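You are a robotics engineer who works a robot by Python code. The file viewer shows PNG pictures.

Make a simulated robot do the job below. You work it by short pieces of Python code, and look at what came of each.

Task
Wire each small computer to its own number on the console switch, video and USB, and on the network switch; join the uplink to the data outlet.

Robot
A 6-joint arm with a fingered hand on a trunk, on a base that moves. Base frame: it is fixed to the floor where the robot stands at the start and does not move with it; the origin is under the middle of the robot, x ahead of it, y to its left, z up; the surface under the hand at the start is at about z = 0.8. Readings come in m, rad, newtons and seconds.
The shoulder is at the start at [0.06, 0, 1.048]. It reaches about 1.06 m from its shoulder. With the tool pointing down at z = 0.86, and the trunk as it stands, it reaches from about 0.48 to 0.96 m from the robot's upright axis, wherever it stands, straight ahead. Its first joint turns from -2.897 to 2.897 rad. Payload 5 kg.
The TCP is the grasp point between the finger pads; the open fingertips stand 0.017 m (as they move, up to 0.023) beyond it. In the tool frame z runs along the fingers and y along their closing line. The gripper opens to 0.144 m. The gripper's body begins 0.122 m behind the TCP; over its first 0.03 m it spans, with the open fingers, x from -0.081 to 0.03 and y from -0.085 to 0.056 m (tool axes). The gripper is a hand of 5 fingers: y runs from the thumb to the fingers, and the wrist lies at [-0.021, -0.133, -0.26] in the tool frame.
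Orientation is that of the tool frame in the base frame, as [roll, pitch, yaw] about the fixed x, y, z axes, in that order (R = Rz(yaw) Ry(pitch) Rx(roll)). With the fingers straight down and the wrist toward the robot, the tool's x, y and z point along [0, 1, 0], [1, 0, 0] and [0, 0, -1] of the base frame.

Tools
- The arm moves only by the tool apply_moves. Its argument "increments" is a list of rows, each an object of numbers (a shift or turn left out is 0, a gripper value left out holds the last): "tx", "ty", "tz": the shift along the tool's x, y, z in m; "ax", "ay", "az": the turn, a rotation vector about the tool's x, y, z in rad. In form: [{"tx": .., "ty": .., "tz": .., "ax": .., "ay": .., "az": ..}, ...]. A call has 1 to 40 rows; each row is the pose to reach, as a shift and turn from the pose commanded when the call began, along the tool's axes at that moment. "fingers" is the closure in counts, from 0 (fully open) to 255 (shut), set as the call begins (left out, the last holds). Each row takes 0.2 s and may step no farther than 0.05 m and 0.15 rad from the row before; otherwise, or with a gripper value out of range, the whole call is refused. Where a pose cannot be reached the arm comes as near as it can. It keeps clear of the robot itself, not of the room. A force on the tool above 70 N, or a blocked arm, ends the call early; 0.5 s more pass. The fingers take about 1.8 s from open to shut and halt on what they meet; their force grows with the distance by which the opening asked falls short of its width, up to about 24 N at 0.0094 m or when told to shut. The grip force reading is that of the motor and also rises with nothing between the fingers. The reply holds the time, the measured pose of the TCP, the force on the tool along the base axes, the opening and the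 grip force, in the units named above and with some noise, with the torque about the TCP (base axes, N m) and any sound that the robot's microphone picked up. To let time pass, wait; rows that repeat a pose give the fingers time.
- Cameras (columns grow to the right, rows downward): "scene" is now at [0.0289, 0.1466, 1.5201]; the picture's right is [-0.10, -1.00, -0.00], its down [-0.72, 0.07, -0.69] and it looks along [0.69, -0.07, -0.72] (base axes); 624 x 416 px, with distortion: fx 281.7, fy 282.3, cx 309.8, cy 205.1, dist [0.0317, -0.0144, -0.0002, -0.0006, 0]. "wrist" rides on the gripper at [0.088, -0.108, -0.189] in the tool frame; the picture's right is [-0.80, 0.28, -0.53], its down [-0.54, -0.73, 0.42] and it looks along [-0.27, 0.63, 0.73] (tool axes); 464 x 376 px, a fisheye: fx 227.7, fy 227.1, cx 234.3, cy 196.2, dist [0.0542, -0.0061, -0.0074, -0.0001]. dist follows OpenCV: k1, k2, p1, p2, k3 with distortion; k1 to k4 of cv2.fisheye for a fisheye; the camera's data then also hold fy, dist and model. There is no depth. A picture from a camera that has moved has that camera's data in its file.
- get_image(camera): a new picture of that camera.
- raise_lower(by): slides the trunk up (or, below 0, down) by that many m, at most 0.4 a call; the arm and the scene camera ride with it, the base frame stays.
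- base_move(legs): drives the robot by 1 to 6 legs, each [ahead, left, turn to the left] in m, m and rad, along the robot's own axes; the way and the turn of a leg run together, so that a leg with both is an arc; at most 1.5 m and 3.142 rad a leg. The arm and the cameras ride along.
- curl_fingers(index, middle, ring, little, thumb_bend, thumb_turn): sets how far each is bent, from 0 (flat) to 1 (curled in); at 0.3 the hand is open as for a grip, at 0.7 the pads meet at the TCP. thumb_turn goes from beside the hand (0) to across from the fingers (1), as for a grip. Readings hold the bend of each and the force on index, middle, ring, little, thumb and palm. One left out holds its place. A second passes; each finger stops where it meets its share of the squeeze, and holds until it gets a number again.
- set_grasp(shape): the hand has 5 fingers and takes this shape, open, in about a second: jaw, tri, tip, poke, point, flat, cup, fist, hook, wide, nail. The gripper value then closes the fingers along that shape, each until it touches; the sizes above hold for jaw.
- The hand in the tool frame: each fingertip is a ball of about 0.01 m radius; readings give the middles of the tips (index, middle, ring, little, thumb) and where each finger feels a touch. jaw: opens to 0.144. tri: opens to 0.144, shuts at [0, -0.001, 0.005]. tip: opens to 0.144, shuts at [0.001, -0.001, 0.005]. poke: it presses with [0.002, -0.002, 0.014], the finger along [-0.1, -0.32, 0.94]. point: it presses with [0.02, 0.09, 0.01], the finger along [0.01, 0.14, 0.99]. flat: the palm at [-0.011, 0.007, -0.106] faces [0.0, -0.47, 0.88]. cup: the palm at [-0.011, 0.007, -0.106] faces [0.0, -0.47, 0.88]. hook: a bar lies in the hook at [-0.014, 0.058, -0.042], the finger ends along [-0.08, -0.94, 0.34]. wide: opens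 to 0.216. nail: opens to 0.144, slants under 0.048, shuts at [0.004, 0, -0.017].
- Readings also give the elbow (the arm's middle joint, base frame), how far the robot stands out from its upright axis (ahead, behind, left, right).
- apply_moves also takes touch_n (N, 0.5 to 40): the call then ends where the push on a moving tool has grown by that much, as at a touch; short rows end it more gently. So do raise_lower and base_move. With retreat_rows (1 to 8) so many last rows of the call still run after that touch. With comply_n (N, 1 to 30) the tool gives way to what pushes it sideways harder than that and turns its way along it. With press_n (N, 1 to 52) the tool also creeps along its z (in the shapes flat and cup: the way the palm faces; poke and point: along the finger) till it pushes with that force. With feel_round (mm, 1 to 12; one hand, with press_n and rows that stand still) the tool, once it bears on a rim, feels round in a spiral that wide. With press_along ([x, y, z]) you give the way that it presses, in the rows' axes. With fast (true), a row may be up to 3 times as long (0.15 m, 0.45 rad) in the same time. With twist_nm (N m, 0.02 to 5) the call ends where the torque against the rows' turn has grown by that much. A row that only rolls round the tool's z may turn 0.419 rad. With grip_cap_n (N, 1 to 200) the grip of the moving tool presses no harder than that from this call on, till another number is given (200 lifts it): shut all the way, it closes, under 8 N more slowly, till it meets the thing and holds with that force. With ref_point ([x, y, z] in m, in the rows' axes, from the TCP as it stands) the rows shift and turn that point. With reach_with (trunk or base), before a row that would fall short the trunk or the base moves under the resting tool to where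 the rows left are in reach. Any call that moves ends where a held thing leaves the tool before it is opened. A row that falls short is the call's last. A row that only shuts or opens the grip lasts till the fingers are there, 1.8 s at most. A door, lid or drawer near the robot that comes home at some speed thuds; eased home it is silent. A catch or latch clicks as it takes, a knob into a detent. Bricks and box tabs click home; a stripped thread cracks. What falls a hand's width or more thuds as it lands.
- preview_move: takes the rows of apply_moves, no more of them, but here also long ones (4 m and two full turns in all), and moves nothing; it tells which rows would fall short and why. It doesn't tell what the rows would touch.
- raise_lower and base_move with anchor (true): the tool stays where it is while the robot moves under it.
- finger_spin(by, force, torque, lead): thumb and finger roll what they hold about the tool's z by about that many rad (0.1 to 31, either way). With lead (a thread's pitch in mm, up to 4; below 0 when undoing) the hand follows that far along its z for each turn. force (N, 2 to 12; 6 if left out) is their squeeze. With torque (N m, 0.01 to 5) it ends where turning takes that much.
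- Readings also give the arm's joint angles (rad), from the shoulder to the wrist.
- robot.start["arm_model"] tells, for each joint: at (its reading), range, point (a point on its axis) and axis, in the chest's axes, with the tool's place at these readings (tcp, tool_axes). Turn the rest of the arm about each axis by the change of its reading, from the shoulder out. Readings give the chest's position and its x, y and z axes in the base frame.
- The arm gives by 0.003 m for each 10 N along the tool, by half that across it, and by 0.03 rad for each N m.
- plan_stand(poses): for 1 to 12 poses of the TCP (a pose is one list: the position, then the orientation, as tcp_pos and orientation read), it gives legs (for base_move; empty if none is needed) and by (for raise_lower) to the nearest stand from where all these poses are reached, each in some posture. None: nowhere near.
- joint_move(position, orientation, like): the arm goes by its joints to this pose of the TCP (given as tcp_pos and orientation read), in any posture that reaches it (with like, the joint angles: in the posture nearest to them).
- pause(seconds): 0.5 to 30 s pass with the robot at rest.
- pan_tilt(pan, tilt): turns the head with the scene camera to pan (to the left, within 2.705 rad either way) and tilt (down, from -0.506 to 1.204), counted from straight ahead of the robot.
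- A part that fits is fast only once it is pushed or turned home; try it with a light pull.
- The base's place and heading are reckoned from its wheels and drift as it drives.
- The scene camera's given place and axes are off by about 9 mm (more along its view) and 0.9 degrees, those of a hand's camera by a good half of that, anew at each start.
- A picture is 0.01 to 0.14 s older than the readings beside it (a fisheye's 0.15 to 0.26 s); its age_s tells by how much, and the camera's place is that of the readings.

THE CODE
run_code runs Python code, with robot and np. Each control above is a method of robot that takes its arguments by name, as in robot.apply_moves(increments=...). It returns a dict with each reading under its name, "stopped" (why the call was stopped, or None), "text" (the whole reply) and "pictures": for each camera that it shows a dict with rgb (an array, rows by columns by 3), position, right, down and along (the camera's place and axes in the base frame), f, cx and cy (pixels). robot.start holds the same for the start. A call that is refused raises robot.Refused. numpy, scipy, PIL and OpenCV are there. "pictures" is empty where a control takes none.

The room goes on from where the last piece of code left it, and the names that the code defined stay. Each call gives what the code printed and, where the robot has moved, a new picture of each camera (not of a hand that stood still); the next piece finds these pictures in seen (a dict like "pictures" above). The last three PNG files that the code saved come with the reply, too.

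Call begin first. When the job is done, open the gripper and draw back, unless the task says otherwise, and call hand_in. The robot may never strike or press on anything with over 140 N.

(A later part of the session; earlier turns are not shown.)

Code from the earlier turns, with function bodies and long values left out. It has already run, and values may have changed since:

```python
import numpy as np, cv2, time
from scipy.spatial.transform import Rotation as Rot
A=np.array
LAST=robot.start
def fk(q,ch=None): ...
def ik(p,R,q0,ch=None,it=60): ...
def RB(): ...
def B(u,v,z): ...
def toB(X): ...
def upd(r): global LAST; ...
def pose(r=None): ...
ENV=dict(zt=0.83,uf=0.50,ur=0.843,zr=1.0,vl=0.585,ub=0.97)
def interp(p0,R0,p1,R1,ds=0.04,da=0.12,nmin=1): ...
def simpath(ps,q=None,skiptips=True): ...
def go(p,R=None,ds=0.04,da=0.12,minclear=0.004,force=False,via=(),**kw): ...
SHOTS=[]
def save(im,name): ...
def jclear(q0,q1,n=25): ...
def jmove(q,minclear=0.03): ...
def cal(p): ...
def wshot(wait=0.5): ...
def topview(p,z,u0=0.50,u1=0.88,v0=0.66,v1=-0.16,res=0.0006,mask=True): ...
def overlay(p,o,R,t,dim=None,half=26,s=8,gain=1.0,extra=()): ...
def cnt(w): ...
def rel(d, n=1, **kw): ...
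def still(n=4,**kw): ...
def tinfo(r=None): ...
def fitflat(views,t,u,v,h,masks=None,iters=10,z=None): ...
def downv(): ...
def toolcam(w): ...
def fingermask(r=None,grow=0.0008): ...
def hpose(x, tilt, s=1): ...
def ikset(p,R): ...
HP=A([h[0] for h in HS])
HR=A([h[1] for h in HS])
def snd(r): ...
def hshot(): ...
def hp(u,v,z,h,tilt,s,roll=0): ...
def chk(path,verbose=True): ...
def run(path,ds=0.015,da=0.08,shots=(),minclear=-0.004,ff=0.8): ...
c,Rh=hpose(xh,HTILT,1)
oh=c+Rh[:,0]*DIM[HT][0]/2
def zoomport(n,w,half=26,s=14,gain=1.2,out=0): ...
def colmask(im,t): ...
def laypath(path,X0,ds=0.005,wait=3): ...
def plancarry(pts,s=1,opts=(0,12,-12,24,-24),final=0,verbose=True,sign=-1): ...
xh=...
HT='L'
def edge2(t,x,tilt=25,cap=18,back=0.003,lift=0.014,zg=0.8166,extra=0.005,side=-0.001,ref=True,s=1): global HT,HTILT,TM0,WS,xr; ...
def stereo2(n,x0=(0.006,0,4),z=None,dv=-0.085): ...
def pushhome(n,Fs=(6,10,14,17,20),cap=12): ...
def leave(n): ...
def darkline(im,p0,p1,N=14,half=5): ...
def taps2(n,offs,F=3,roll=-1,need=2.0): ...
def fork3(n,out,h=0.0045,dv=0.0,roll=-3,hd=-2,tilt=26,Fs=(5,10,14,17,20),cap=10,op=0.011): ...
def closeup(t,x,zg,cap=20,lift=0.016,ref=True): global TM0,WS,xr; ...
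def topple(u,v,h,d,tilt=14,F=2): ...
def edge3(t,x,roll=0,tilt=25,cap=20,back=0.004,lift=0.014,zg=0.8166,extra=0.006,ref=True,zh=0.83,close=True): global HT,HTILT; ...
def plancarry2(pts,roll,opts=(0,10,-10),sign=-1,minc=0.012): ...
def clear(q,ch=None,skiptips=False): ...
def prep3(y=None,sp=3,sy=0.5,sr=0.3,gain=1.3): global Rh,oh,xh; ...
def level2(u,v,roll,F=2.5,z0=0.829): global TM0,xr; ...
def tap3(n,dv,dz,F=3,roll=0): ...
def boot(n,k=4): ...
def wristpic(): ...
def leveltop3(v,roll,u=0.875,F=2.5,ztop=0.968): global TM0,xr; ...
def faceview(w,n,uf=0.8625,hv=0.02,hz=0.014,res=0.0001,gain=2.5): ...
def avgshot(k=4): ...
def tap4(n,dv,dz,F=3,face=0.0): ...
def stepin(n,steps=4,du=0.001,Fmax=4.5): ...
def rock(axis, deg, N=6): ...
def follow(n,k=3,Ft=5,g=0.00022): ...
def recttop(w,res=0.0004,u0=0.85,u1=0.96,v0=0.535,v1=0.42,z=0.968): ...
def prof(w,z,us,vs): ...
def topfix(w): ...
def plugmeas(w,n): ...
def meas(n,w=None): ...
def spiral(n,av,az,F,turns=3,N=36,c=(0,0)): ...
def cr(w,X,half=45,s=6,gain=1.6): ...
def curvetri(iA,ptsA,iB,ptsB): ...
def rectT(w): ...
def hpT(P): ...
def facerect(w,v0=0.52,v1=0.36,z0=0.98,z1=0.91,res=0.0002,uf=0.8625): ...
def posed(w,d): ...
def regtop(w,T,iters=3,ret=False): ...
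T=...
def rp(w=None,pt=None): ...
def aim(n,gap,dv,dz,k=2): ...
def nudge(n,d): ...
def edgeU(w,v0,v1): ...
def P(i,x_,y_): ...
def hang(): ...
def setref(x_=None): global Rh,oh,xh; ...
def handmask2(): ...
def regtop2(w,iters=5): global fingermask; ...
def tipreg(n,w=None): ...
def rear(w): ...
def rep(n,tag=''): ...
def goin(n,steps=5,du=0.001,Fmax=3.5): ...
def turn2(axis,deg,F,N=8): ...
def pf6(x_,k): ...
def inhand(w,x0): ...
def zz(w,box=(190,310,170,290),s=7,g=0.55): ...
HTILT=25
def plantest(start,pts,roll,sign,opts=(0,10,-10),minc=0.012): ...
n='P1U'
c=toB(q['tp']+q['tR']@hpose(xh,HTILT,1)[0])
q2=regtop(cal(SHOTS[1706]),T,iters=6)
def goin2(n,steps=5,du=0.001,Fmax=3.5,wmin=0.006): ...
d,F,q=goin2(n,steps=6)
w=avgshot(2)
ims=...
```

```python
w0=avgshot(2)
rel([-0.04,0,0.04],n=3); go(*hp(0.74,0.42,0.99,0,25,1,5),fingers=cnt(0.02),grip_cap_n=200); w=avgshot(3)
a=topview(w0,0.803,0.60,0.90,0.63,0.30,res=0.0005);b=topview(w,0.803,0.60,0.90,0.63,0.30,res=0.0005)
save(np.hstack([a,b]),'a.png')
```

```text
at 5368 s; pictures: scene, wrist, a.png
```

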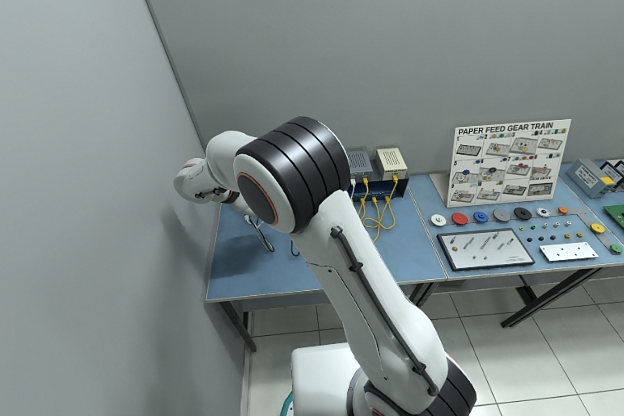

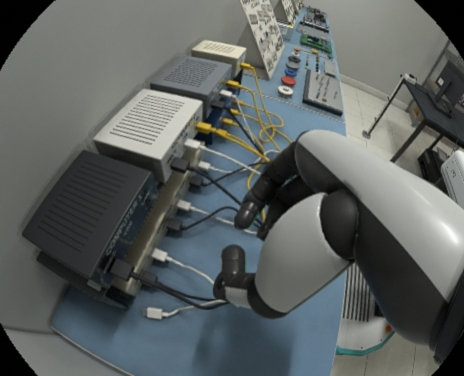

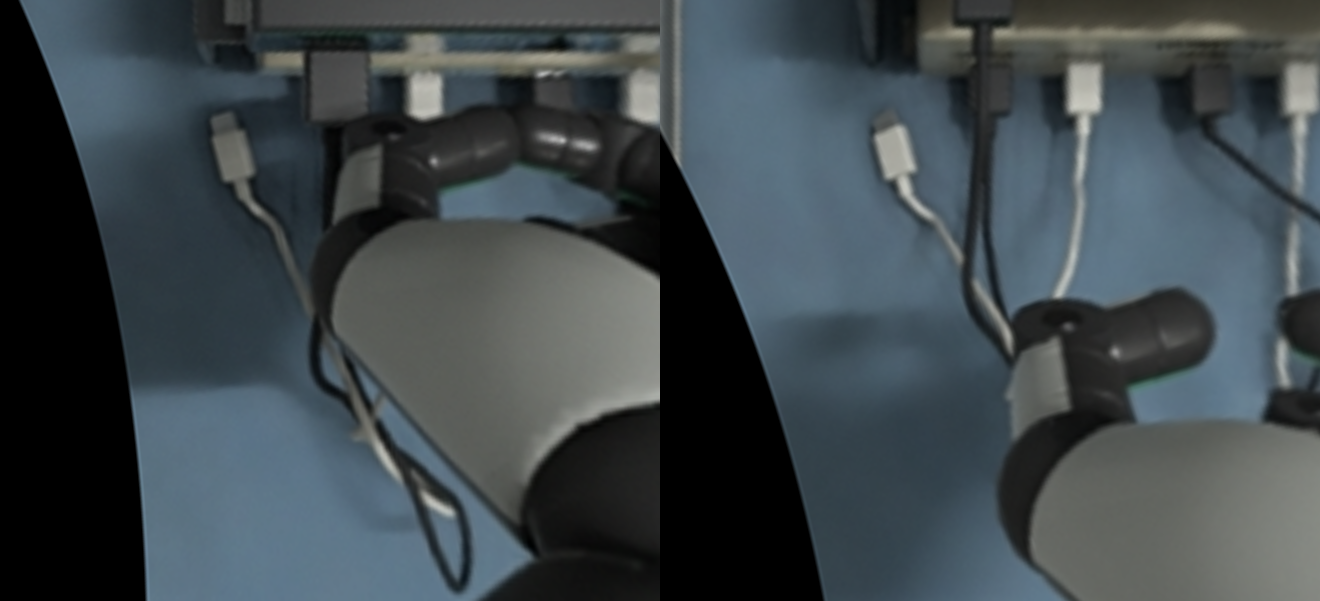

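```python
path=plancarry2([(0.68,0.36,1.0,30),(0.68,0.34,1.0,60),(0.68,0.33,1.0,85),(0.68,0.32,0.98,115)],0,sign=-1)
if path and chk(path): run(path,ds=0.02,da=0.1,ff=-1)
w=avgshot(3);h=hshot()
go(*hp(0.72,0.31,0.95,135,25,1,0)); w2=avgshot(3)
a=topview(w,0.803,0.60,0.90,0.60,0.32,res=0.0005);b=topview(h,0.803,0.60,0.90,0.60,0.32,res=0.0005);c=topview(w2,0.803,0.60,0.90,0.60,0.32,res=0.0005)
save(np.hstack([a,b,c]),'a.png')
```

```text
plan 0.95 [ 0.06  0.35  0.    2.16 -1.59 -0.73  1.84]
True [ 0.06  0.35  0.    2.16 -1.59 -0.73  1.84] (0.06315318026340083, 'lwall', 10) 0.58 every row is in reach

0 B[0.6825 0.3627 0.9847] F[ 0.1 -0.3 -0.8] w0.0202 ff0.1 st=None  0.0 []
1 B[0.6835 0.3432 0.9825] F[ 0.4 -0.5 -0.9] w0.0202 ff0.0 st=None  0.1 []
2 B[0.681  0.3337 0.9827] F[-0.8 -0.3  0.4] w0.0202 ff0.1 st=None  0.0 []
3 B[0.6784 0.3243 0.9631] F[-0.1 -0.3 -0.2] w0.0202 ff0.1 st=None  0.1 []
at 5380 s; pictures: scene, wrist, a.png
```

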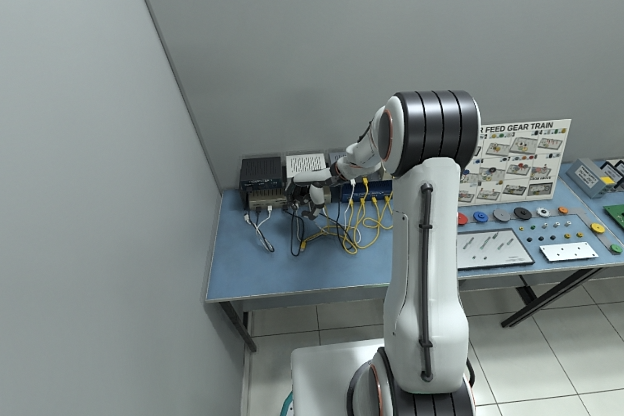

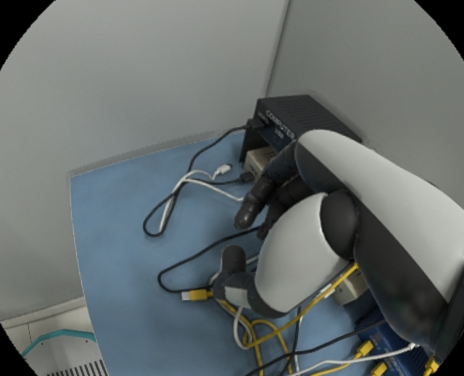

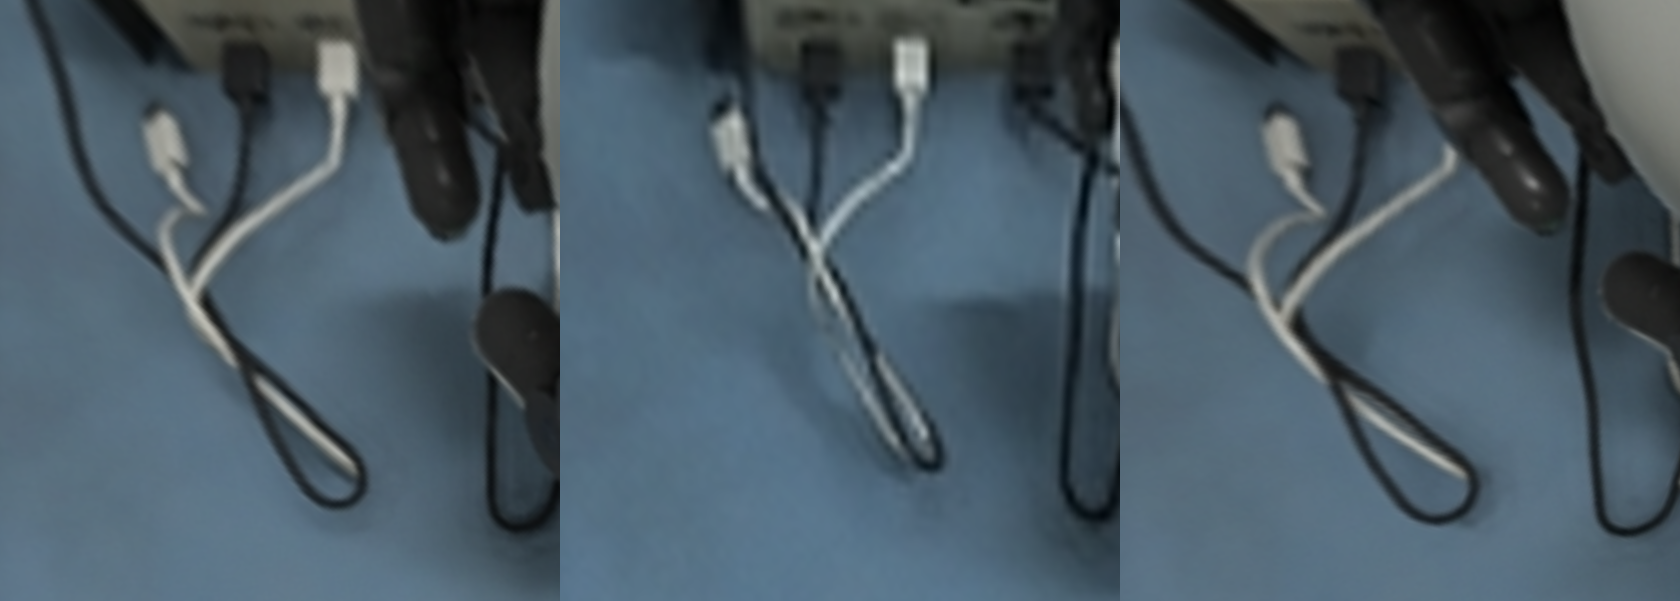

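```python
a,_=cr(w2,B(0.76,0.48,0.82),half=65,s=6,gain=1.4); b,_=cr(w,B(0.76,0.48,0.82),half=65,s=6,gain=1.4)
save(np.hstack([a,b]),'a.png')
x3,(o3,R3)=fitflat([w0,w2,w],'U',0.825,0.513,15,masks=[fingermask()]*3); print(x3)
save(np.hstack([overlay(k_,o3,R3,'U',gain=1.3,half=25,s=8) for k_ in (w0,w2,w)]),'b.png')
```

```text
[ 0.8227  0.5135 14.9873]
at 5380 s; pictures: a.png, b.png
```

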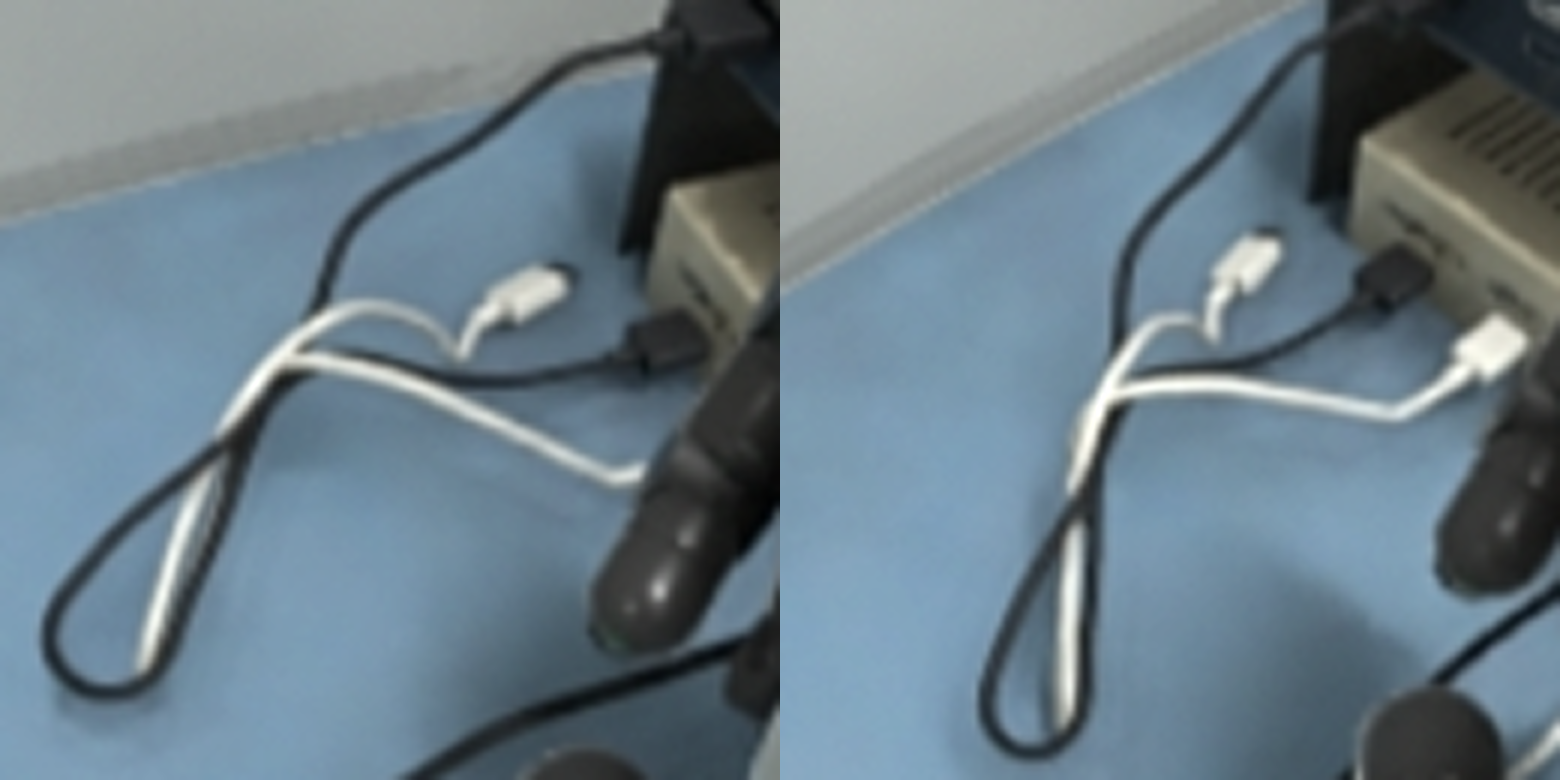

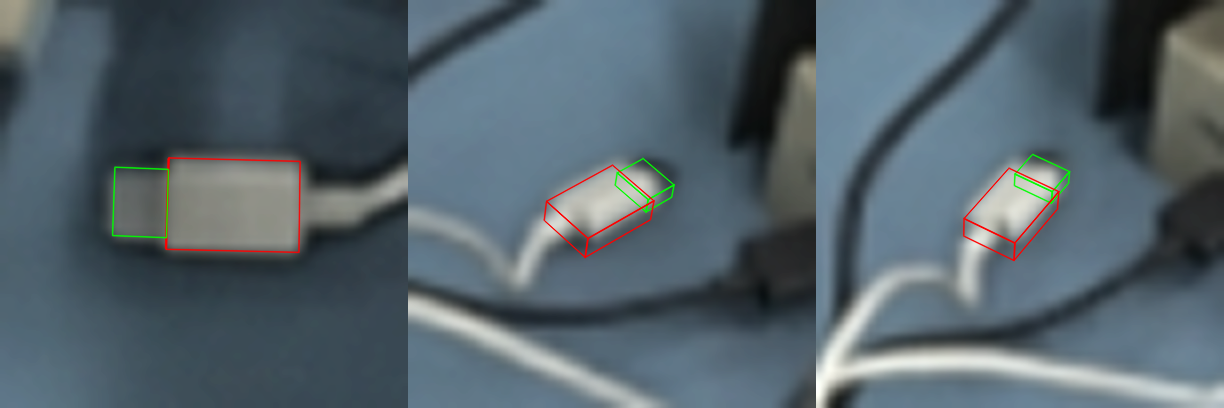

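```python
go(*hp(0.68,0.32,1.0,115,25,1,0))
path=plancarry2([(0.68,0.33,1.02,85),(0.68,0.34,1.02,60),(0.68,0.36,1.02,30),(0.68,0.42,1.04,0)],0,sign=-1)
if path and chk(path):
    run(path,ds=0.02,da=0.1,ff=-1)
    r=upd(robot.curl_fingers(index=0.0,middle=1,ring=1,little=1,thumb_bend=0.2,thumb_turn=0)); r=still(4)
    print(LAST['bend'],LAST['fingertips'],LAST['finger forces'])
print(np.round(np.c_[HP,HR],3))
```

```text
plan 1.11 [-0.78  0.47  0.    1.78  2.81 -1.5   0.2 ]
True [-0.78  0.47  0.    1.78  2.81 -1.5   0.2 ] (0.02569481411618895, 'lwall', 10) 0.43 every row is in reach

0 B[0.6829 0.3345 1.0026] F[-0.3  0.3  0.3] w0.0202 ff0.0 st=None  0.0 []
1 B[0.6818 0.3424 1.0039] F[-0.  -0.3  0.5] w0.0202 ff0.1 st=None  0.1 []
2 B[0.6842 0.3625 1.0016] F[-0.1 -0.1 -0.3] w0.0202 ff0.0 st=None  0.0 []
3 B[0.6842 0.4209 1.0246] F[ 0.7  0.5 -0.2] w0.0202 ff0.1 st=None  0.0 []
[0.24, 1.0, 1.0, 1.0, 0.3, 0.77] [[0.0139, 0.0997, -0.0119], [-0.0134, -0.0106, -0.0822], [-0.0348, -0.0135, -0.089], [-0.0509, -0.0143, -0.0948], [0.0457, -0.0958, -0.0076]] [0.1, 0.0, 0.1, 0.0, 0.0, 0.0]
[[ 0.004  0.    -0.017  0.011]
 [ 0.004  0.022 -0.017  0.01 ]
 [ 0.003 -0.024 -0.018  0.01 ]
 [ 0.003  0.045 -0.03   0.011]
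 [ 0.003 -0.055 -0.018  0.011]
 [ 0.005  0.05  -0.06   0.014]
 [ 0.005 -0.06  -0.06   0.022]
 [ 0.005  0.035 -0.09   0.02 ]
 [-0.06   0.025 -0.1    0.022]
 [ 0.005 -0.06  -0.09   0.025]
 [-0.055 -0.01  -0.14   0.03 ]
 [ 0.    -0.01  -0.14   0.034]
 [-0.02  -0.06  -0.17   0.05 ]
 [ 0.088 -0.108 -0.189  0.03 ]]
at 5390 s; pictures: scene, wrist
```

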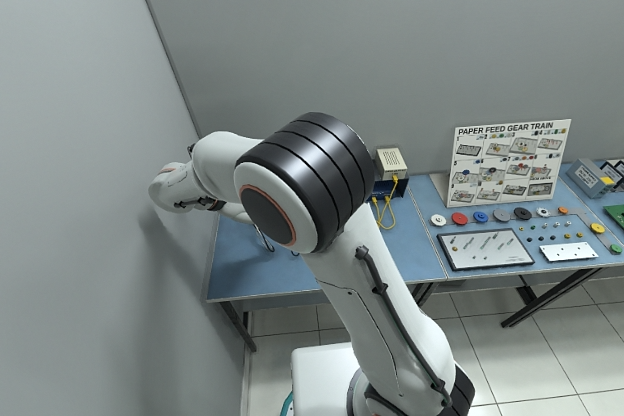

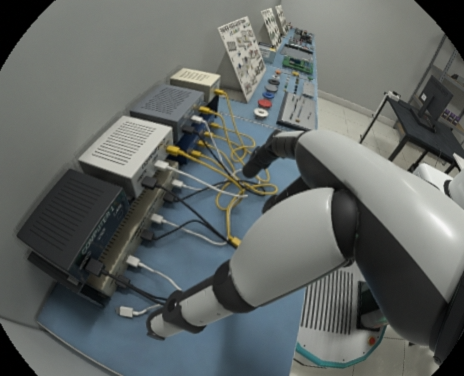

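```python
for i in range(3):
    r=upd(robot.curl_fingers(index=0.0,middle=1,ring=1,little=1,thumb_bend=0.5,thumb_turn=0))
    print(LAST['bend'],LAST['fingertips'],LAST['finger forces'])
r=upd(robot.pause(seconds=1)); print(LAST['bend'],LAST['fingertips'],LAST['finger forces'])
```

```text
[0.08, 1.0, 1.0, 1.0, 0.33, 0.76] [[0.0152, 0.1266, -0.027], [-0.0134, -0.0106, -0.0822], [-0.0348, -0.0135, -0.089], [-0.0509, -0.0143, -0.0948], [0.0679, -0.0694, -0.007]] [0.0, 0.0, 0.0, 0.1, 0.1, 0.1]
[0.0, 1.0, 1.0, 1.0, 0.32, 0.74] [[0.0171, 0.137, -0.0343], [-0.0134, -0.0106, -0.0822], [-0.0348, -0.0135, -0.089], [-0.0509, -0.0143, -0.0948], [0.0755, -0.0683, -0.0113]] [0.1, 0.0, 0.0, 0.1, 0.1, 0.1]
[0.0, 1.0, 1.0, 1.0, 0.32, 0.69] [[0.0171, 0.137, -0.0343], [-0.0134, -0.0106, -0.0822], [-0.0348, -0.0135, -0.089], [-0.0509, -0.0143, -0.0948], [0.0846, -0.0674, -0.0161]] [0.1, 0.0, 0.0, 0.1, 0.0, 0.1]
[0.0, 1.0, 1.0, 1.0, 0.32, 0.64] [[0.0171, 0.137, -0.0343], [-0.0134, -0.0106, -0.0822], [-0.0348, -0.0135, -0.089], [-0.0509, -0.0143, -0.0948], [0.0915, -0.066, -0.0199]] [0.0, 0.0, 0.1, 0.0, 0.0, 0.1]
at 5395 s; pictures: scene, wrist
```

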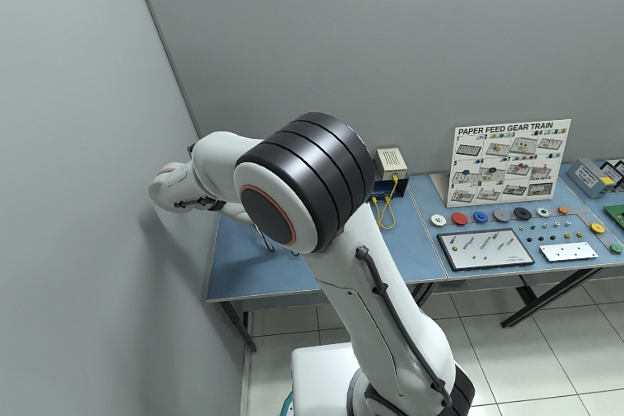

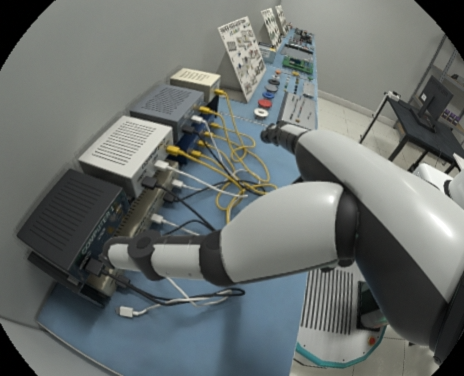

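```python
for i in range(4):
    r=upd(robot.pause(seconds=4)); print(LAST['bend'],LAST['fingertips'][4],LAST['finger forces'])
```

```text
[0.0, 1.0, 1.0, 1.0, 0.32, 0.51] [0.1161, -0.0572, -0.0408] [0.1, 0.0, 0.0, 0.0, 0.1, 0.0]
[0.0, 1.0, 1.0, 1.0, 0.33, 0.01] [0.1497, -0.0263, -0.1089] [0.0, 0.0, 0.1, 0.0, 0.0, 0.1]
[0.0, 1.0, 1.0, 1.0, 0.32, 0.02] [0.1502, -0.0257, -0.1086] [0.0, 0.0, 0.1, 0.1, 0.0, 0.0]
[0.0, 1.0, 1.0, 1.0, 0.32, 0.02] [0.1502, -0.0257, -0.1086] [0.0, 0.0, 0.0, 0.0, 0.0, 0.0]
at 5411 s; pictures: scene, wrist
```

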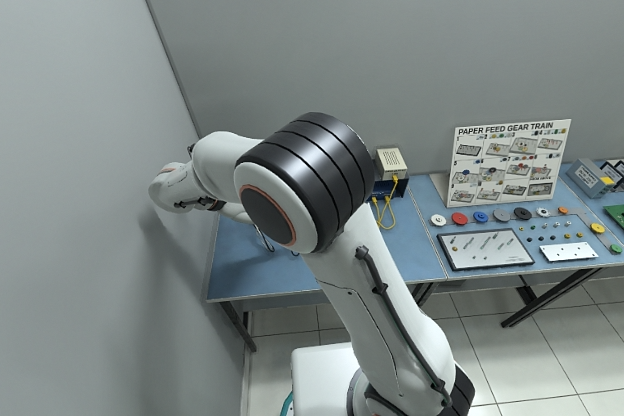

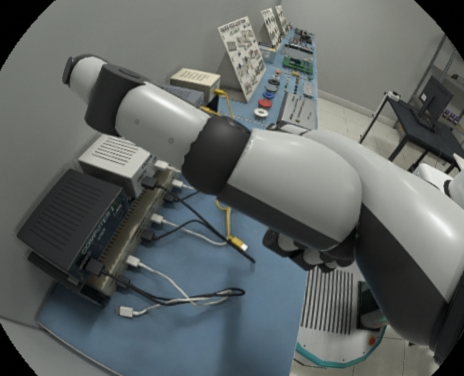

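```python
TIP=A(LAST['fingertips'][0]); f_=A([0,0.88,0.47]);f_/=np.linalg.norm(f_);x_=A([1.,0,0]);n_=np.cross(x_,f_)
def fpz(u,v,z,h,tilt,lean):
    M=np.stack([x_,f_,n_],1);W=A([[1,0,0],[0,0,-1],[0,1,0]],float).T
    Rb=Rot.from_euler('z',h,degrees=True).as_matrix()@Rot.from_euler('y',-tilt,degrees=True).as_matrix()@Rot.from_euler('x',-lean,degrees=True).as_matrix()@W@M.T
    R=RB()@Rb;return B(u,v,z)-R@TIP,R
MCP=A([0.008,0.055,-0.085])
SP=[list(TIP+(MCP-TIP)*s)+[0.011] for s in (0.2,0.4,0.6,0.8)]+[list(MCP)+[0.016]]
for xx in (-0.015,-0.038,-0.06): SP+=[[xx,0.045,-0.04,0.012],[xx,0.045,-0.088,0.016],[xx,0.01,-0.04,0.012]]
SP+=[[0.0,0.02,-0.115,0.025],[-0.055,0.02,-0.115,0.025],[-0.055,-0.01,-0.14,0.03],[0,-0.01,-0.14,0.034],[-0.02,-0.06,-0.17,0.05],[0.088,-0.108,-0.189,0.03],[0.03,-0.04,-0.125,0.025],[0.07,-0.035,-0.115,0.018],[0.11,-0.03,-0.11,0.013],[0.15,-0.026,-0.109,0.012]]
SP=A(SP)
def seg(pts,k=8): return np.vstack([A(a)+(A(b)-A(a))*s for a,b in zip(pts[:-1],pts[1:]) for s in np.linspace(0,1,k)])
OB={'P1V':(seg([(0.86,0.482,0.932),(0.84,0.482,0.932)]),0.01),'strand':(seg([(0.84,0.482,0.932),(0.812,0.482,0.927),(0.77,0.485,0.865),(0.745,0.48,0.83)]),0.003),'K1V':(seg([(0.86,0.476,0.828),(0.84,0.476,0.828)]),0.01),'low':(seg([(0.84,0.476,0.828),(0.80,0.476,0.815),(0.75,0.48,0.83),(0.68,0.43,0.82)]),0.003),'arch':(seg([(0.793,0.5,0.803),(0.775,0.49,0.835),(0.75,0.478,0.845),(0.72,0.46,0.83)]),0.003)}
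def fclear(p,R):
    P_=toB(p+SP[:,:3]@R.T);o={k:round(1000*((np.linalg.norm(P_[:,None]-X[None],axis=2).min(1)-SP[:,3]).min()-r_)) for k,(X,r_) in OB.items()}
    o['wall']=round(1000*(0.637-P_[:,1]-SP[:,3]).min());o['table']=round(1000*(P_[:,2]-SP[:,3]-0.8).min())
    d=np.maximum(A([0.8625,-1,0])-P_,P_-A([2,0.53,0.968]));o['rack']=round(1000*(np.linalg.norm(np.maximum(d,0),axis=1)-SP[:,3]).min())
    q,e=ik(p,R,LAST['joint angles']);pp,RR,pts,axs=fk(q);o['arm']=round(1000*(0.637-max(toB(pts[5])[1]+0.05,toB(pts[4])[1]+0.058)));o['e']=round(e,4);o['q']=np.round(q[4:],2)
    return o
for a in [(0.818,0.496,0.811,-10,25,10),(0.818,0.496,0.811,-20,25,8),(0.818,0.496,0.811,-10,15,12),(0.818,0.505,0.816,-10,20,8),(0.79,0.535,0.811,-5,20,2),(0.76,0.55,0.811,0,15,0),(0.72,0.555,0.811,0,10,0)]: print(a,fclear(*fpz(*a)))
```

```text
(0.818, 0.496, 0.811, -10, 25, 10) {'P1V': 59, 'strand': 13, 'K1V': 18, 'low': 12, 'arch': 12, 'wall': 37, 'table': 17, 'rack': 39, 'arm': 57, 'e': np.float64(0.0), 'q': array([ 2.67, -0.29, -0.23])}
(0.818, 0.496, 0.811, -20, 25, 8) {'P1V': 58, 'strand': 17, 'K1V': 18, 'low': 12, 'arch': 13, 'wall': 24, 'table': 17, 'rack': 38, 'arm': 41, 'e': np.float64(0.0), 'q': array([ 2.54, -0.36,  0.1 ])}
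(0.818, 0.496, 0.811, -10, 15, 12) {'P1V': 44, 'strand': 14, 'K1V': 16, 'low': 12, 'arch': 15, 'wall': 35, 'table': 18, 'rack': 25, 'arm': 56, 'e': np.float64(0.1243), 'q': array([ 2.86, -0.59, -0.64])}
(0.818, 0.505, 0.816, -10, 20, 8) {'P1V': 52, 'strand': 19, 'K1V': 23, 'low': 21, 'arch': 18, 'wall': 32, 'table': 22, 'rack': 38, 'arm': 65, 'e': np.float64(0.0828), 'q': array([ 2.86, -0.36, -0.65])}
(0.79, 0.535, 0.811, -5, 20, 2) {'P1V': 85, 'strand': 37, 'K1V': 62, 'low': 44, 'arch': 27, 'wall': 22, 'table': 17, 'rack': 47, 'arm': 89, 'e': np.float64(0.2507), 'q': array([ 2.86, -0.25, -1.34])}
(0.76, 0.55, 0.811, 0, 15, 0) {'P1V': 95, 'strand': 52, 'K1V': 92, 'low': 55, 'arch': 48, 'wall': 20, 'table': 18, 'rack': 50, 'arm': 100, 'e': np.float64(0.3181), 'q': array([ 2.86, -0.49, -1.44])}
(0.72, 0.555, 0.811, 0, 10, 0) {'P1V': 95, 'strand': 66, 'K1V': 126, 'low': 68, 'arch': 71, 'wall': 15, 'table': 19, 'rack': 58, 'arm': 87, 'e': np.float64(0.323), 'q': array([ 2.86, -0.6 , -1.31])}
at 5411 s; pictures: none, as the robot has not moved
```

```python
def fclear2(p,R,seed):
    global LAST
    L=LAST;LAST=dict(L);LAST['joint angles']=seed
    try: return fclear(p,R)
    finally: LAST=L
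sd=[-0.2,0.8,0,1.4,0.1,0.5,2.3]
for a in [(0.70,0.45,0.92,0,18,10),(0.79,0.525,0.87,-3,18,5),(0.818,0.505,0.85,-5,18,10),(0.818,0.496,0.811,-5,18,10),(0.818,0.496,0.811,0,18,12),(0.79,0.535,0.811,0,18,2),(0.76,0.55,0.811,0,15,0),(0.72,0.555,0.811,0,10,0),(0.69,0.55,0.811,0,10,0)]: print(a,fclear2(*fpz(*a),sd))
```

```text
(0.7, 0.45, 0.92, 0, 18, 10) {'P1V': 130, 'strand': 96, 'K1V': 164, 'low': 101, 'arch': 96, 'wall': 101, 'table': 127, 'rack': 159, 'arm': 130, 'e': np.float64(0.0), 'q': array([-0.02,  0.44,  1.97])}
(0.79, 0.525, 0.87, -3, 18, 5) {'P1V': 62, 'strand': 28, 'K1V': 76, 'low': 66, 'arch': 50, 'wall': 30, 'table': 77, 'rack': 69, 'arm': 73, 'e': np.float64(0.0), 'q': array([0.15, 0.43, 1.85])}
(0.818, 0.505, 0.85, -5, 18, 10) {'P1V': 41, 'strand': 16, 'K1V': 38, 'low': 43, 'arch': 37, 'wall': 37, 'table': 57, 'rack': 41, 'arm': 64, 'e': np.float64(0.0), 'q': array([-0.11,  0.5 ,  2.08])}
(0.818, 0.496, 0.811, -5, 18, 10) {'P1V': 47, 'strand': 9, 'K1V': 16, 'low': 11, 'arch': 14, 'wall': 46, 'table': 18, 'rack': 29, 'arm': 73, 'e': np.float64(0.0), 'q': array([-0.07,  0.42,  2.07])}
(0.818, 0.496, 0.811, 0, 18, 12) {'P1V': 48, 'strand': 10, 'K1V': 16, 'low': 11, 'arch': 14, 'wall': 52, 'table': 18, 'rack': 31, 'arm': 74, 'e': np.float64(0.0), 'q': array([-0.06,  0.45,  1.97])}
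(0.79, 0.535, 0.811, 0, 18, 2) {'P1V': 81, 'strand': 34, 'K1V': 61, 'low': 43, 'arch': 27, 'wall': 31, 'table': 18, 'rack': 46, 'arm': 85, 'e': np.float64(0.0), 'q': array([0.58, 0.32, 1.41])}
(0.76, 0.55, 0.811, 0, 15, 0) {'P1V': 95, 'strand': 52, 'K1V': 92, 'low': 55, 'arch': 48, 'wall': 20, 'table': 18, 'rack': 50, 'arm': 80, 'e': np.float64(0.0), 'q': array([0.67, 0.37, 1.33])}
(0.72, 0.555, 0.811, 0, 10, 0) {'P1V': 95, 'strand': 66, 'K1V': 126, 'low': 68, 'arch': 71, 'wall': 15, 'table': 19, 'rack': 58, 'arm': 75, 'e': np.float64(0.0), 'q': array([0.61, 0.45, 1.4 ])}
(0.69, 0.55, 0.811, 0, 10, 0) {'P1V': 100, 'strand': 77, 'K1V': 150, 'low': 80, 'arch': 80, 'wall': 20, 'table': 19, 'rack': 78, 'arm': 80, 'e': np.float64(0.0), 'q': array([0.69, 0.4 , 1.36])}
at 5411 s; pictures: none, as the robot has not moved
```

```python
p1,R1=fpz(0.62,0.12,1.02,-20,22,12); p0,R0=pose()
ok,qa,w_,mj=simpath(interp(p0,R0,p0+B(-0.03,-0.2,0.03),R0)+interp(p0+B(-0.03,-0.2,0.03),R0,p1,R1)); print(ok,np.round(qa,2),w_,mj)
p2,R2=fpz(0.62,0.12,1.02,0,18,12); qs=[q for q in ikset(p2,R2)]; print([np.round(q,2) for q in qs])
qb=[q for q in qs if q[5]>0][0]
for s in np.linspace(0,1,9):
    pp,RR,pts,axs=fk(qa+(qb-qa)*s);P_=toB(pp+np.vstack([SP[:,:3],TIP])@RR.T);print(round(s,2),np.round(P_.min(0),3),np.round(P_.max(0),3))
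```

```text
False [-0.26 -0.22  0.    2.4   2.83 -0.81 -0.48] ('ikfail', 10, 13, [-0.18, -0.27, 0.0, 2.43, 2.86, -0.73, -0.67]) 0.15541831452883026
[array([ 0.18, -0.31,  0.  ,  2.44, -2.51, -0.9 , -1.78]), array([ 0.18, -0.31,  0.  ,  2.44,  0.16,  0.9 ,  0.89])]
0.0 [0.518 0.094 1.049] [0.713 0.24  1.309]
0.12 [0.557 0.075 1.088] [0.73  0.222 1.343]
0.25 [0.576 0.079 1.117] [0.748 0.212 1.368]
0.38 [0.585 0.101 1.139] [0.782 0.213 1.384]
0.5 [0.586 0.132 1.147] [0.795 0.231 1.39 ]
0.62 [0.578 0.161 1.137] [0.785 0.246 1.385]
0.75 [0.562 0.174 1.11 ] [0.752 0.247 1.37 ]
0.88 [0.539 0.162 1.062] [0.717 0.232 1.346]
1.0 [0.496 0.12  1.02 ] [0.693 0.197 1.315]
at 5411 s; pictures: none, as the robot has not moved
```

```python
p1=p0+B(0.0,-0.2,0.03);ok,qa,w_,mj=simpath(interp(p0,R0,p1,R0)); print(ok,np.round(qa,2),w_,mj)
p2,R2=fpz(0.68,0.15,1.02,0,18,10); qb=[q for q in ikset(p2,R2) if q[5]>0][0]; print(np.round(qb,2),jclear(qa,qb))
for s in np.linspace(0,1,9):
    pp,RR,pts,axs=fk(qa+(qb-qa)*s);P_=toB(pp+np.vstack([SP[:,:3],TIP])@RR.T);print(round(s,2),np.round(P_.min(0),3),np.round(P_.max(0),3))
print(ENV)
```

```text
True [-0.44  0.13  0.    2.17  2.55 -1.22 -0.04] (0.05828549641184704, 'lwall', 10) 0.08403958940059053
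[ 0.1  -0.14  0.    2.29  0.2   0.87  0.94] (0.16427788531136334, 'bwall', 3)
0.0 [0.575 0.084 1.065] [0.774 0.328 1.264]
0.12 [0.618 0.086 1.078] [0.796 0.309 1.302]
0.25 [0.644 0.103 1.097] [0.808 0.291 1.332]
0.38 [0.656 0.13  1.113] [0.847 0.274 1.353]
0.5 [0.657 0.161 1.12 ] [0.863 0.263 1.364]
0.62 [0.648 0.188 1.116] [0.853 0.275 1.365]
0.75 [0.63  0.2   1.096] [0.818 0.275 1.357]
0.88 [0.604 0.188 1.056] [0.782 0.257 1.34 ]
1.0 [0.556 0.15  1.02 ] [0.753 0.224 1.316]
{'zt': 0.8003, 'uf': 0.51, 'ur': 0.8625, 'zr': 0.968, 'vl': 0.637, 'ub': 0.99}
at 5411 s; pictures: none, as the robot has not moved
```

```python
go(p1,R0); jmove(qb); print(LAST['bend'],LAST['fingertips'][0])
def gof(a,ds=0.01,da=0.05,**kw):
    p,R=fpz(*a);c=fclear(p,R);assert c['wall']>8 and c['rack']>8 and c['arm']>8 and c['e']<0.001,c
    r=go(p,R,ds=ds,da=da,force=True,**kw);print(np.round(tipb(),4),np.round(toB(A(r['force'])),1),r['finger forces'],r['stopped'],snd(r));return r
def tipb():
    p,R=pose();return toB(p+R@A(LAST['fingertips'][0]))
p,R=pose()
for a in [(0.70,0.45,0.95,0,18,10)]:
    print(simpath(interp(p,R,*fpz(*a)))); gof(a,ds=0.03,da=0.1)
```

```text
jmove B[0.6362 0.2611 1.0986] F[-0.4 -0.6 -0.4] w0.2075 ff0.0 st=None  [0.098, -0.138, 0.0, 2.288, 0.206, 0.866, 0.937]
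[0.0, 1.0, 1.0, 1.0, 0.32, 0.02] [0.0171, 0.137, -0.0343]
(True, array([-0.6107,  0.2595,  0.    ,  2.0241, -0.059 ,  0.5267,  1.963 ]), (0.06365408953828536, 'lwall', 1), np.float64(0.13373380617833286))
[0.7008 0.4513 0.9493] [-0.5 -0.5  0. ] [0.1, 0.0, 0.0, 0.0, 0.0, 0.0] None []
at 5420 s; pictures: scene, wrist
```

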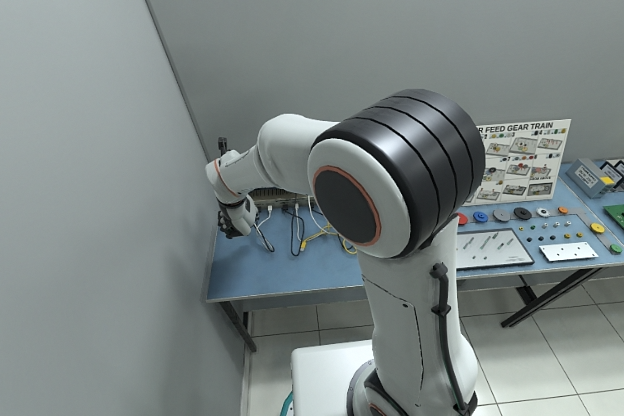

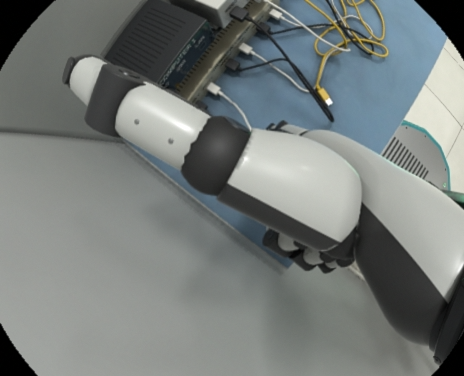

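```python
for a in [(0.73,0.53,0.93,0,18,4),(0.79,0.53,0.88,0,18,4),(0.8227,0.5135,0.845,0,18,8),(0.8227,0.5135,0.826,0,18,8)]: r=gof(a,touch_n=3) if a[2]<0.87 else gof(a)
r=still(3); print(np.round(tipb(),4)); w=wshot(0.3); save(overlay(w,o3,R3,'U',gain=1.3,half=35,s=8),'a.png')
```

```text
[0.7288 0.5284 0.929 ] [-0.1  0.2  0.4] [0.0, 0.0, 0.1, 0.1, 0.0, 0.1] None []
[0.7907 0.5307 0.88  ] [-1.2  0.4  0.3] [0.0, 0.0, 0.0, 0.0, 0.0, 0.1] None []
[0.8225 0.5129 0.8441] [-0.5 -0.   0.1] [0.0, 0.1, 0.1, 0.1, 0.1, 0.0] None []
[0.8233 0.5144 0.8262] [-0.2 -0.1 -0.1] [0.0, 0.0, 0.1, 0.0, 0.0, 0.0] None []
[0.8228 0.5142 0.8265]
at 5429 s; pictures: scene, wrist, a.png
```

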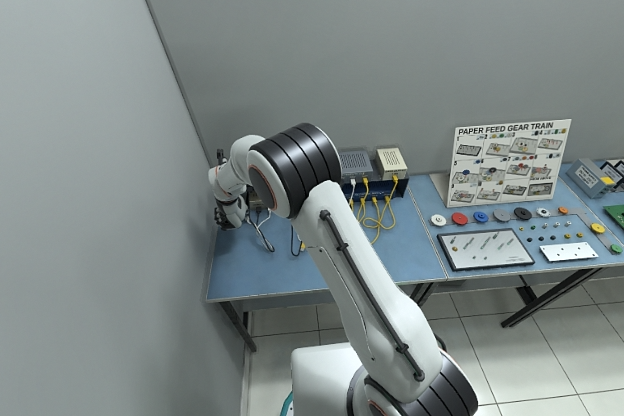

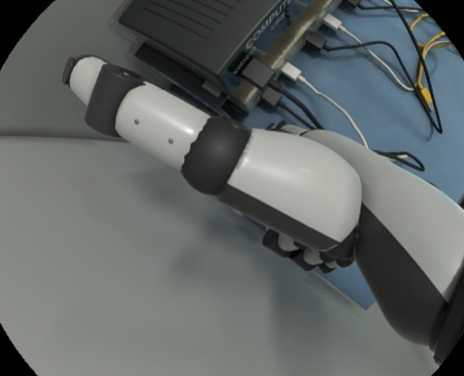

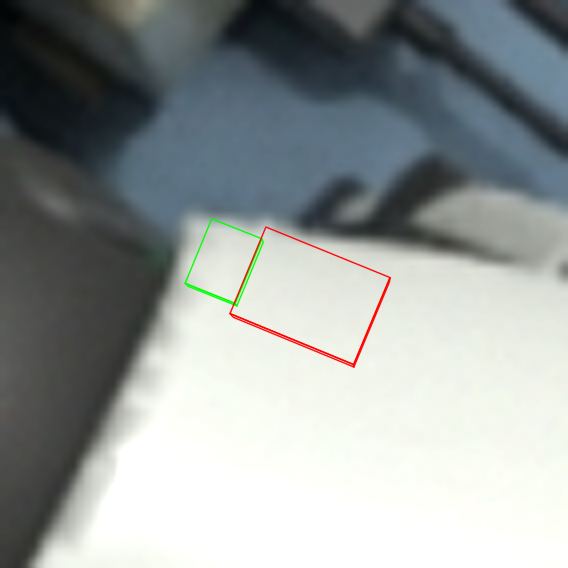

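```python
def touchb():
    p,R=pose();t_=LAST['touch'][0];return None if t_ is None else np.round(toB(p+R@A(t_)),4)
r=rel([0,0,-0.014],n=7,touch_n=1.5); r=still(4); print(np.round(tipb(),4),touchb(),np.round(toB(A(r['mean force'])),1),r['finger forces'],r['stopped'])
```

```text
Traceback (most recent call last):
  File "code646", line 3, in <module>
    r=rel([0,0,-0.014],n=7,touch_n=1.5); r=still(4); print(np.round(tipb(),4),touchb(),np.round(toB(A(r['mean force'])),1),r['finger forces'],r['stopped'])
                                                                              ~~~~~~^^
  File "code646", line 2, in touchb
    p,R=pose();t_=LAST['touch'][0];return None if t_ is None else np.round(toB(p+R@A(t_)),4)
                  ~~~~^^^^^^^^^
KeyError: 'touch'
at 5432 s; pictures: scene, wrist
```

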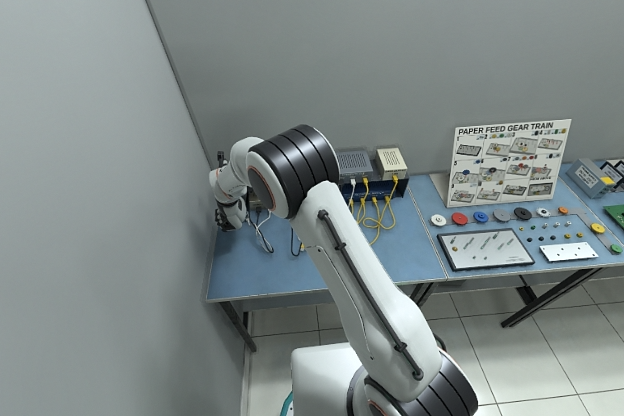

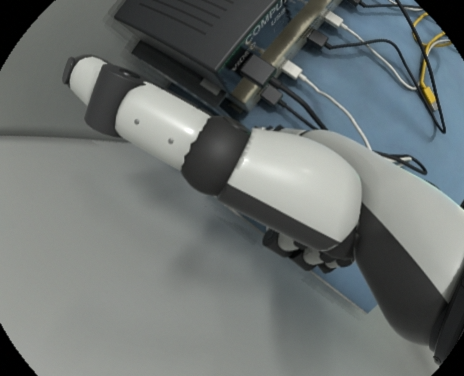

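```python
def touchb():
    p,R=pose();t_=LAST.get('touch',[None])[0];return None if t_ is None else np.round(toB(p+R@A(t_)),4)
def st(): print(np.round(tipb(),4),touchb(),np.round(toB(A(LAST.get('mean force',LAST['force']))),1),LAST['finger forces'],LAST['stopped'],LAST['bend'][0])
r=still(4); st(); w=wshot(0.3); save(overlay(w,o3,R3,'U',gain=1.3,half=35,s=8),'a.png')
```

```text
[0.8227 0.5079 0.8176] None [-0.1 -0.3  0.1] [0.1, 0.1, 0.0, 0.0, 0.1, 0.1] None 0.0
at 5434 s; pictures: scene, wrist, a.png
```

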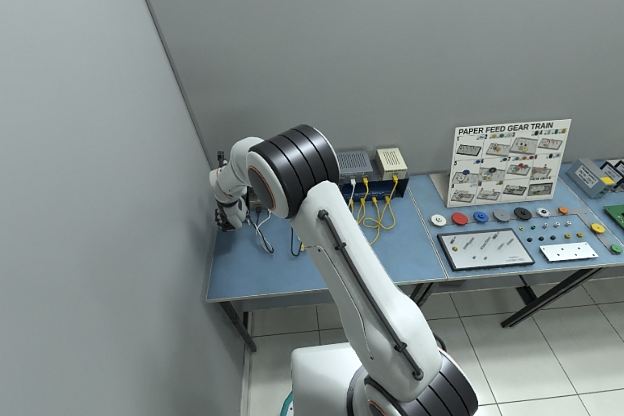

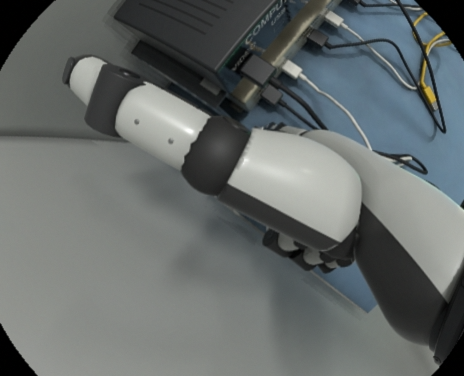

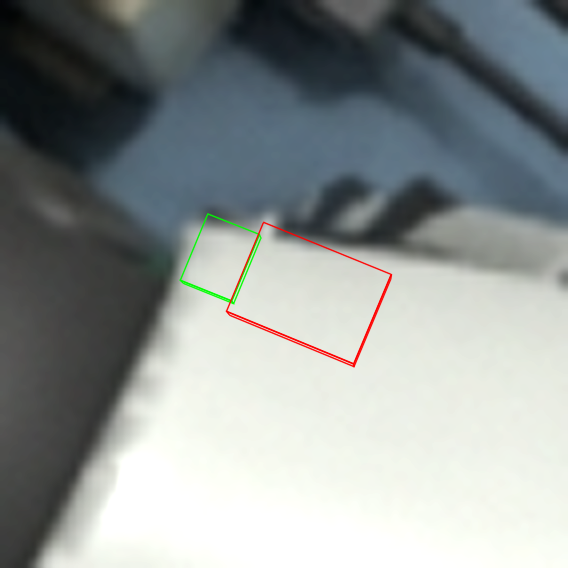

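```python
print(LAST['fingertips'][0],TIP,toB(pose()[0]+pose()[1]@TIP))
rel([0,0,0.003],n=2); rel([0,0.5135-tipb()[1],0],n=2); still(2); st()
for i in range(3):
    r=rel([0,0,-0.0015],n=2); still(3); st()
    if LAST['mean force'][2]>1.2: break
```

```text
[0.0174, 0.1407, -0.0392] [ 0.0171  0.137  -0.0343] [0.8223 0.5141 0.8176]
[0.8243 0.513  0.8218] None [-0.1  0.1 -0.3] [0.0, 0.1, 0.1, 0.0, 0.0, 0.0] None 0.0
[0.8236 0.5124 0.8203] None [-0.1 -0.2  0.1] [0.1, 0.0, 0.0, 0.0, 0.0, 0.1] None 0.0
[0.8213 0.5161 0.8185] None [-0.1  0.1  0.2] [0.2, 0.0, 0.0, 0.0, 0.1, 0.0] None 0.0
[0.8255 0.5189 0.819 ] None [ 0.  -0.2  0.2] [0.1, 0.0, 0.1, 0.0, 0.0, 0.0] None 0.0
at 5440 s; pictures: scene, wrist
```

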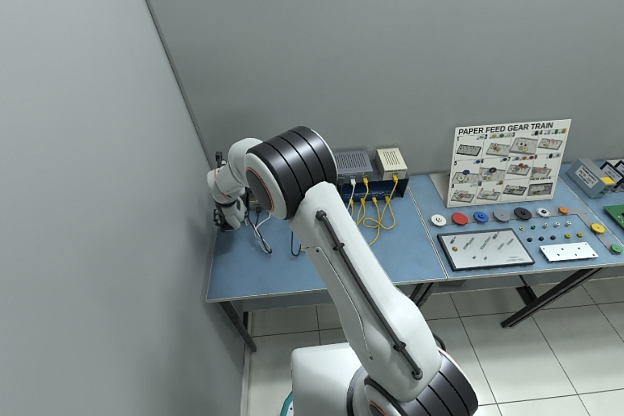

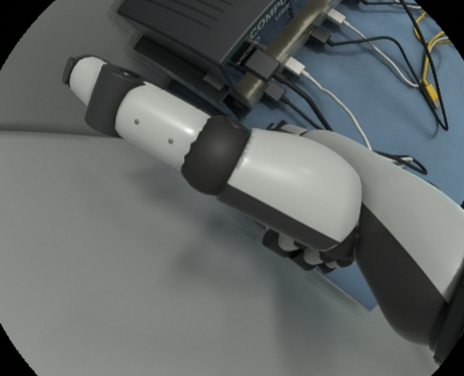

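```python
print(LAST['fingertips'][0],toB(pose()[0]+pose()[1]@TIP))
rel([0,0,0.003],n=2); still(2); st(); e=A([0.8215,0.5125,0])-tipb(); rel([e[0],e[1],0],n=2); still(2); st()
r=still(8,press_n=2,press_along=downv()); st(); print(LAST['fingertips'][0])
```

```text
[0.0173, 0.1371, -0.0347] [0.8254 0.5192 0.8188]
[0.8241 0.5195 0.82  ] None [-0.2  0.  -0. ] [0.1, 0.0, 0.0, 0.0, 0.0, 0.1] None 0.0
[0.821  0.5125 0.8202] None [ 0.4  0.  -0.2] [0.0, 0.1, 0.0, 0.0, 0.1, 0.0] None 0.0
[0.8189 0.508  0.8161] [0.8183 0.5127 0.807 ] [-0.   0.2  0.6] [0.6, 0.1, 0.0, 0.0, 0.0, 0.1] None 0.0
[0.0159, 0.1381, -0.0382]
at 5445 s; pictures: scene, wrist
```

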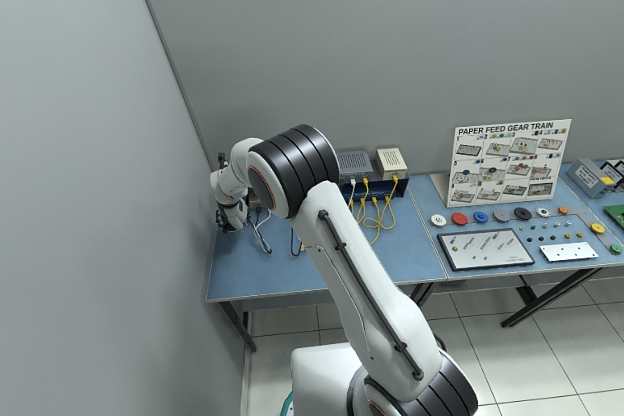

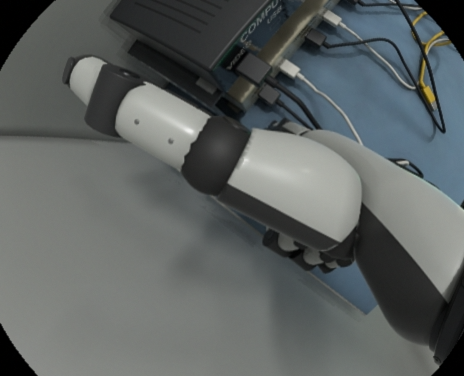

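```python
r=still(5,press_n=2,press_along=downv()); st()
for i in range(3):
    r=rel([-0.006,0.007,0],n=5,press_n=2,press_along=downv()); st()
```

```text
[0.8187 0.512  0.8134] None [-0.2  0.   0. ] [0.1, 0.1, 0.0, 0.0, 0.1, 0.0] None 0.0
[0.8132 0.5169 0.8098] [0.8118 0.5123 0.7989] [ 0.7 -1.3  2.4] [2.7, 0.0, 0.0, 0.1, 0.1, 0.0] None 0.01
[0.8101 0.52   0.8092] None [ 0.4  0.4 -1. ] [0.0, 0.1, 0.0, 0.0, 0.0, 0.0] None 0.0
[0.8055 0.5291 0.8124] [0.8046 0.523  0.8005] [-0.4  0.9  1.1] [0.6, 0.1, 0.0, 0.0, 0.1, 0.1] None 0.0
at 5451 s; pictures: scene, wrist
```

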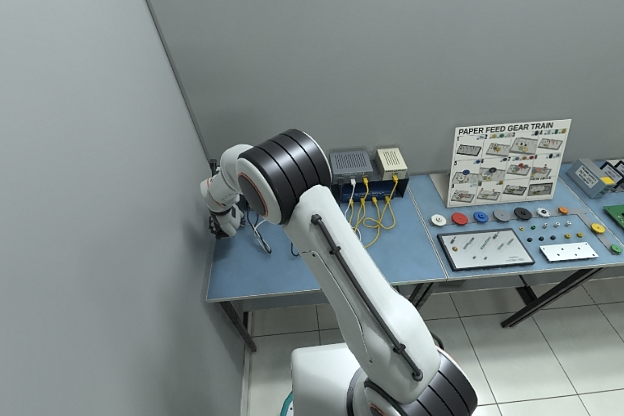

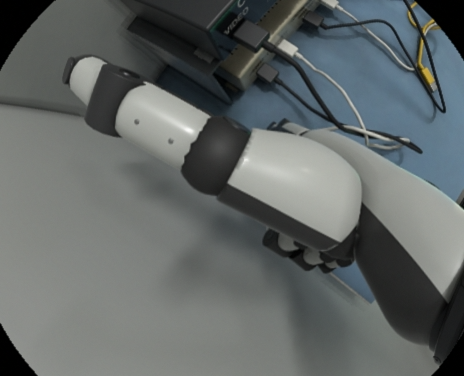

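```python
rel([0,0,0.03],n=3); st()
for a in [(0.77,0.53,0.90,0,18,4),(0.72,0.50,0.95,0,18,8),(0.68,0.33,0.97,0,18,10)]: gof(a,ds=0.02)
w=avgshot(3);h=hshot()
a=topview(w,0.803,0.66,0.90,0.64,0.40,res=0.0004);b=topview(h,0.803,0.66,0.90,0.64,0.40,res=0.0004)
save(np.hstack([a,b]),'a.png')
```

```text
[0.8012 0.5315 0.8379] None [-0.1  0.5 -0.1] [0.0, 0.0, 0.0, 0.0, 0.1, 0.1] None 0.0
[0.7698 0.5324 0.9015] [-0.3  0.6  0. ] [0.1, 0.0, 0.0, 0.0, 0.0, 0.0] None []
[0.7222 0.4969 0.951 ] [0.  0.2 1.1] [0.0, 0.0, 0.0, 0.0, 0.0, 0.0] None []
[0.6816 0.331  0.9702] [ 0.4 -0.8 -1. ] [0.0, 0.1, 0.0, 0.0, 0.1, 0.1] None []
at 5461 s; pictures: scene, wrist, a.png
```

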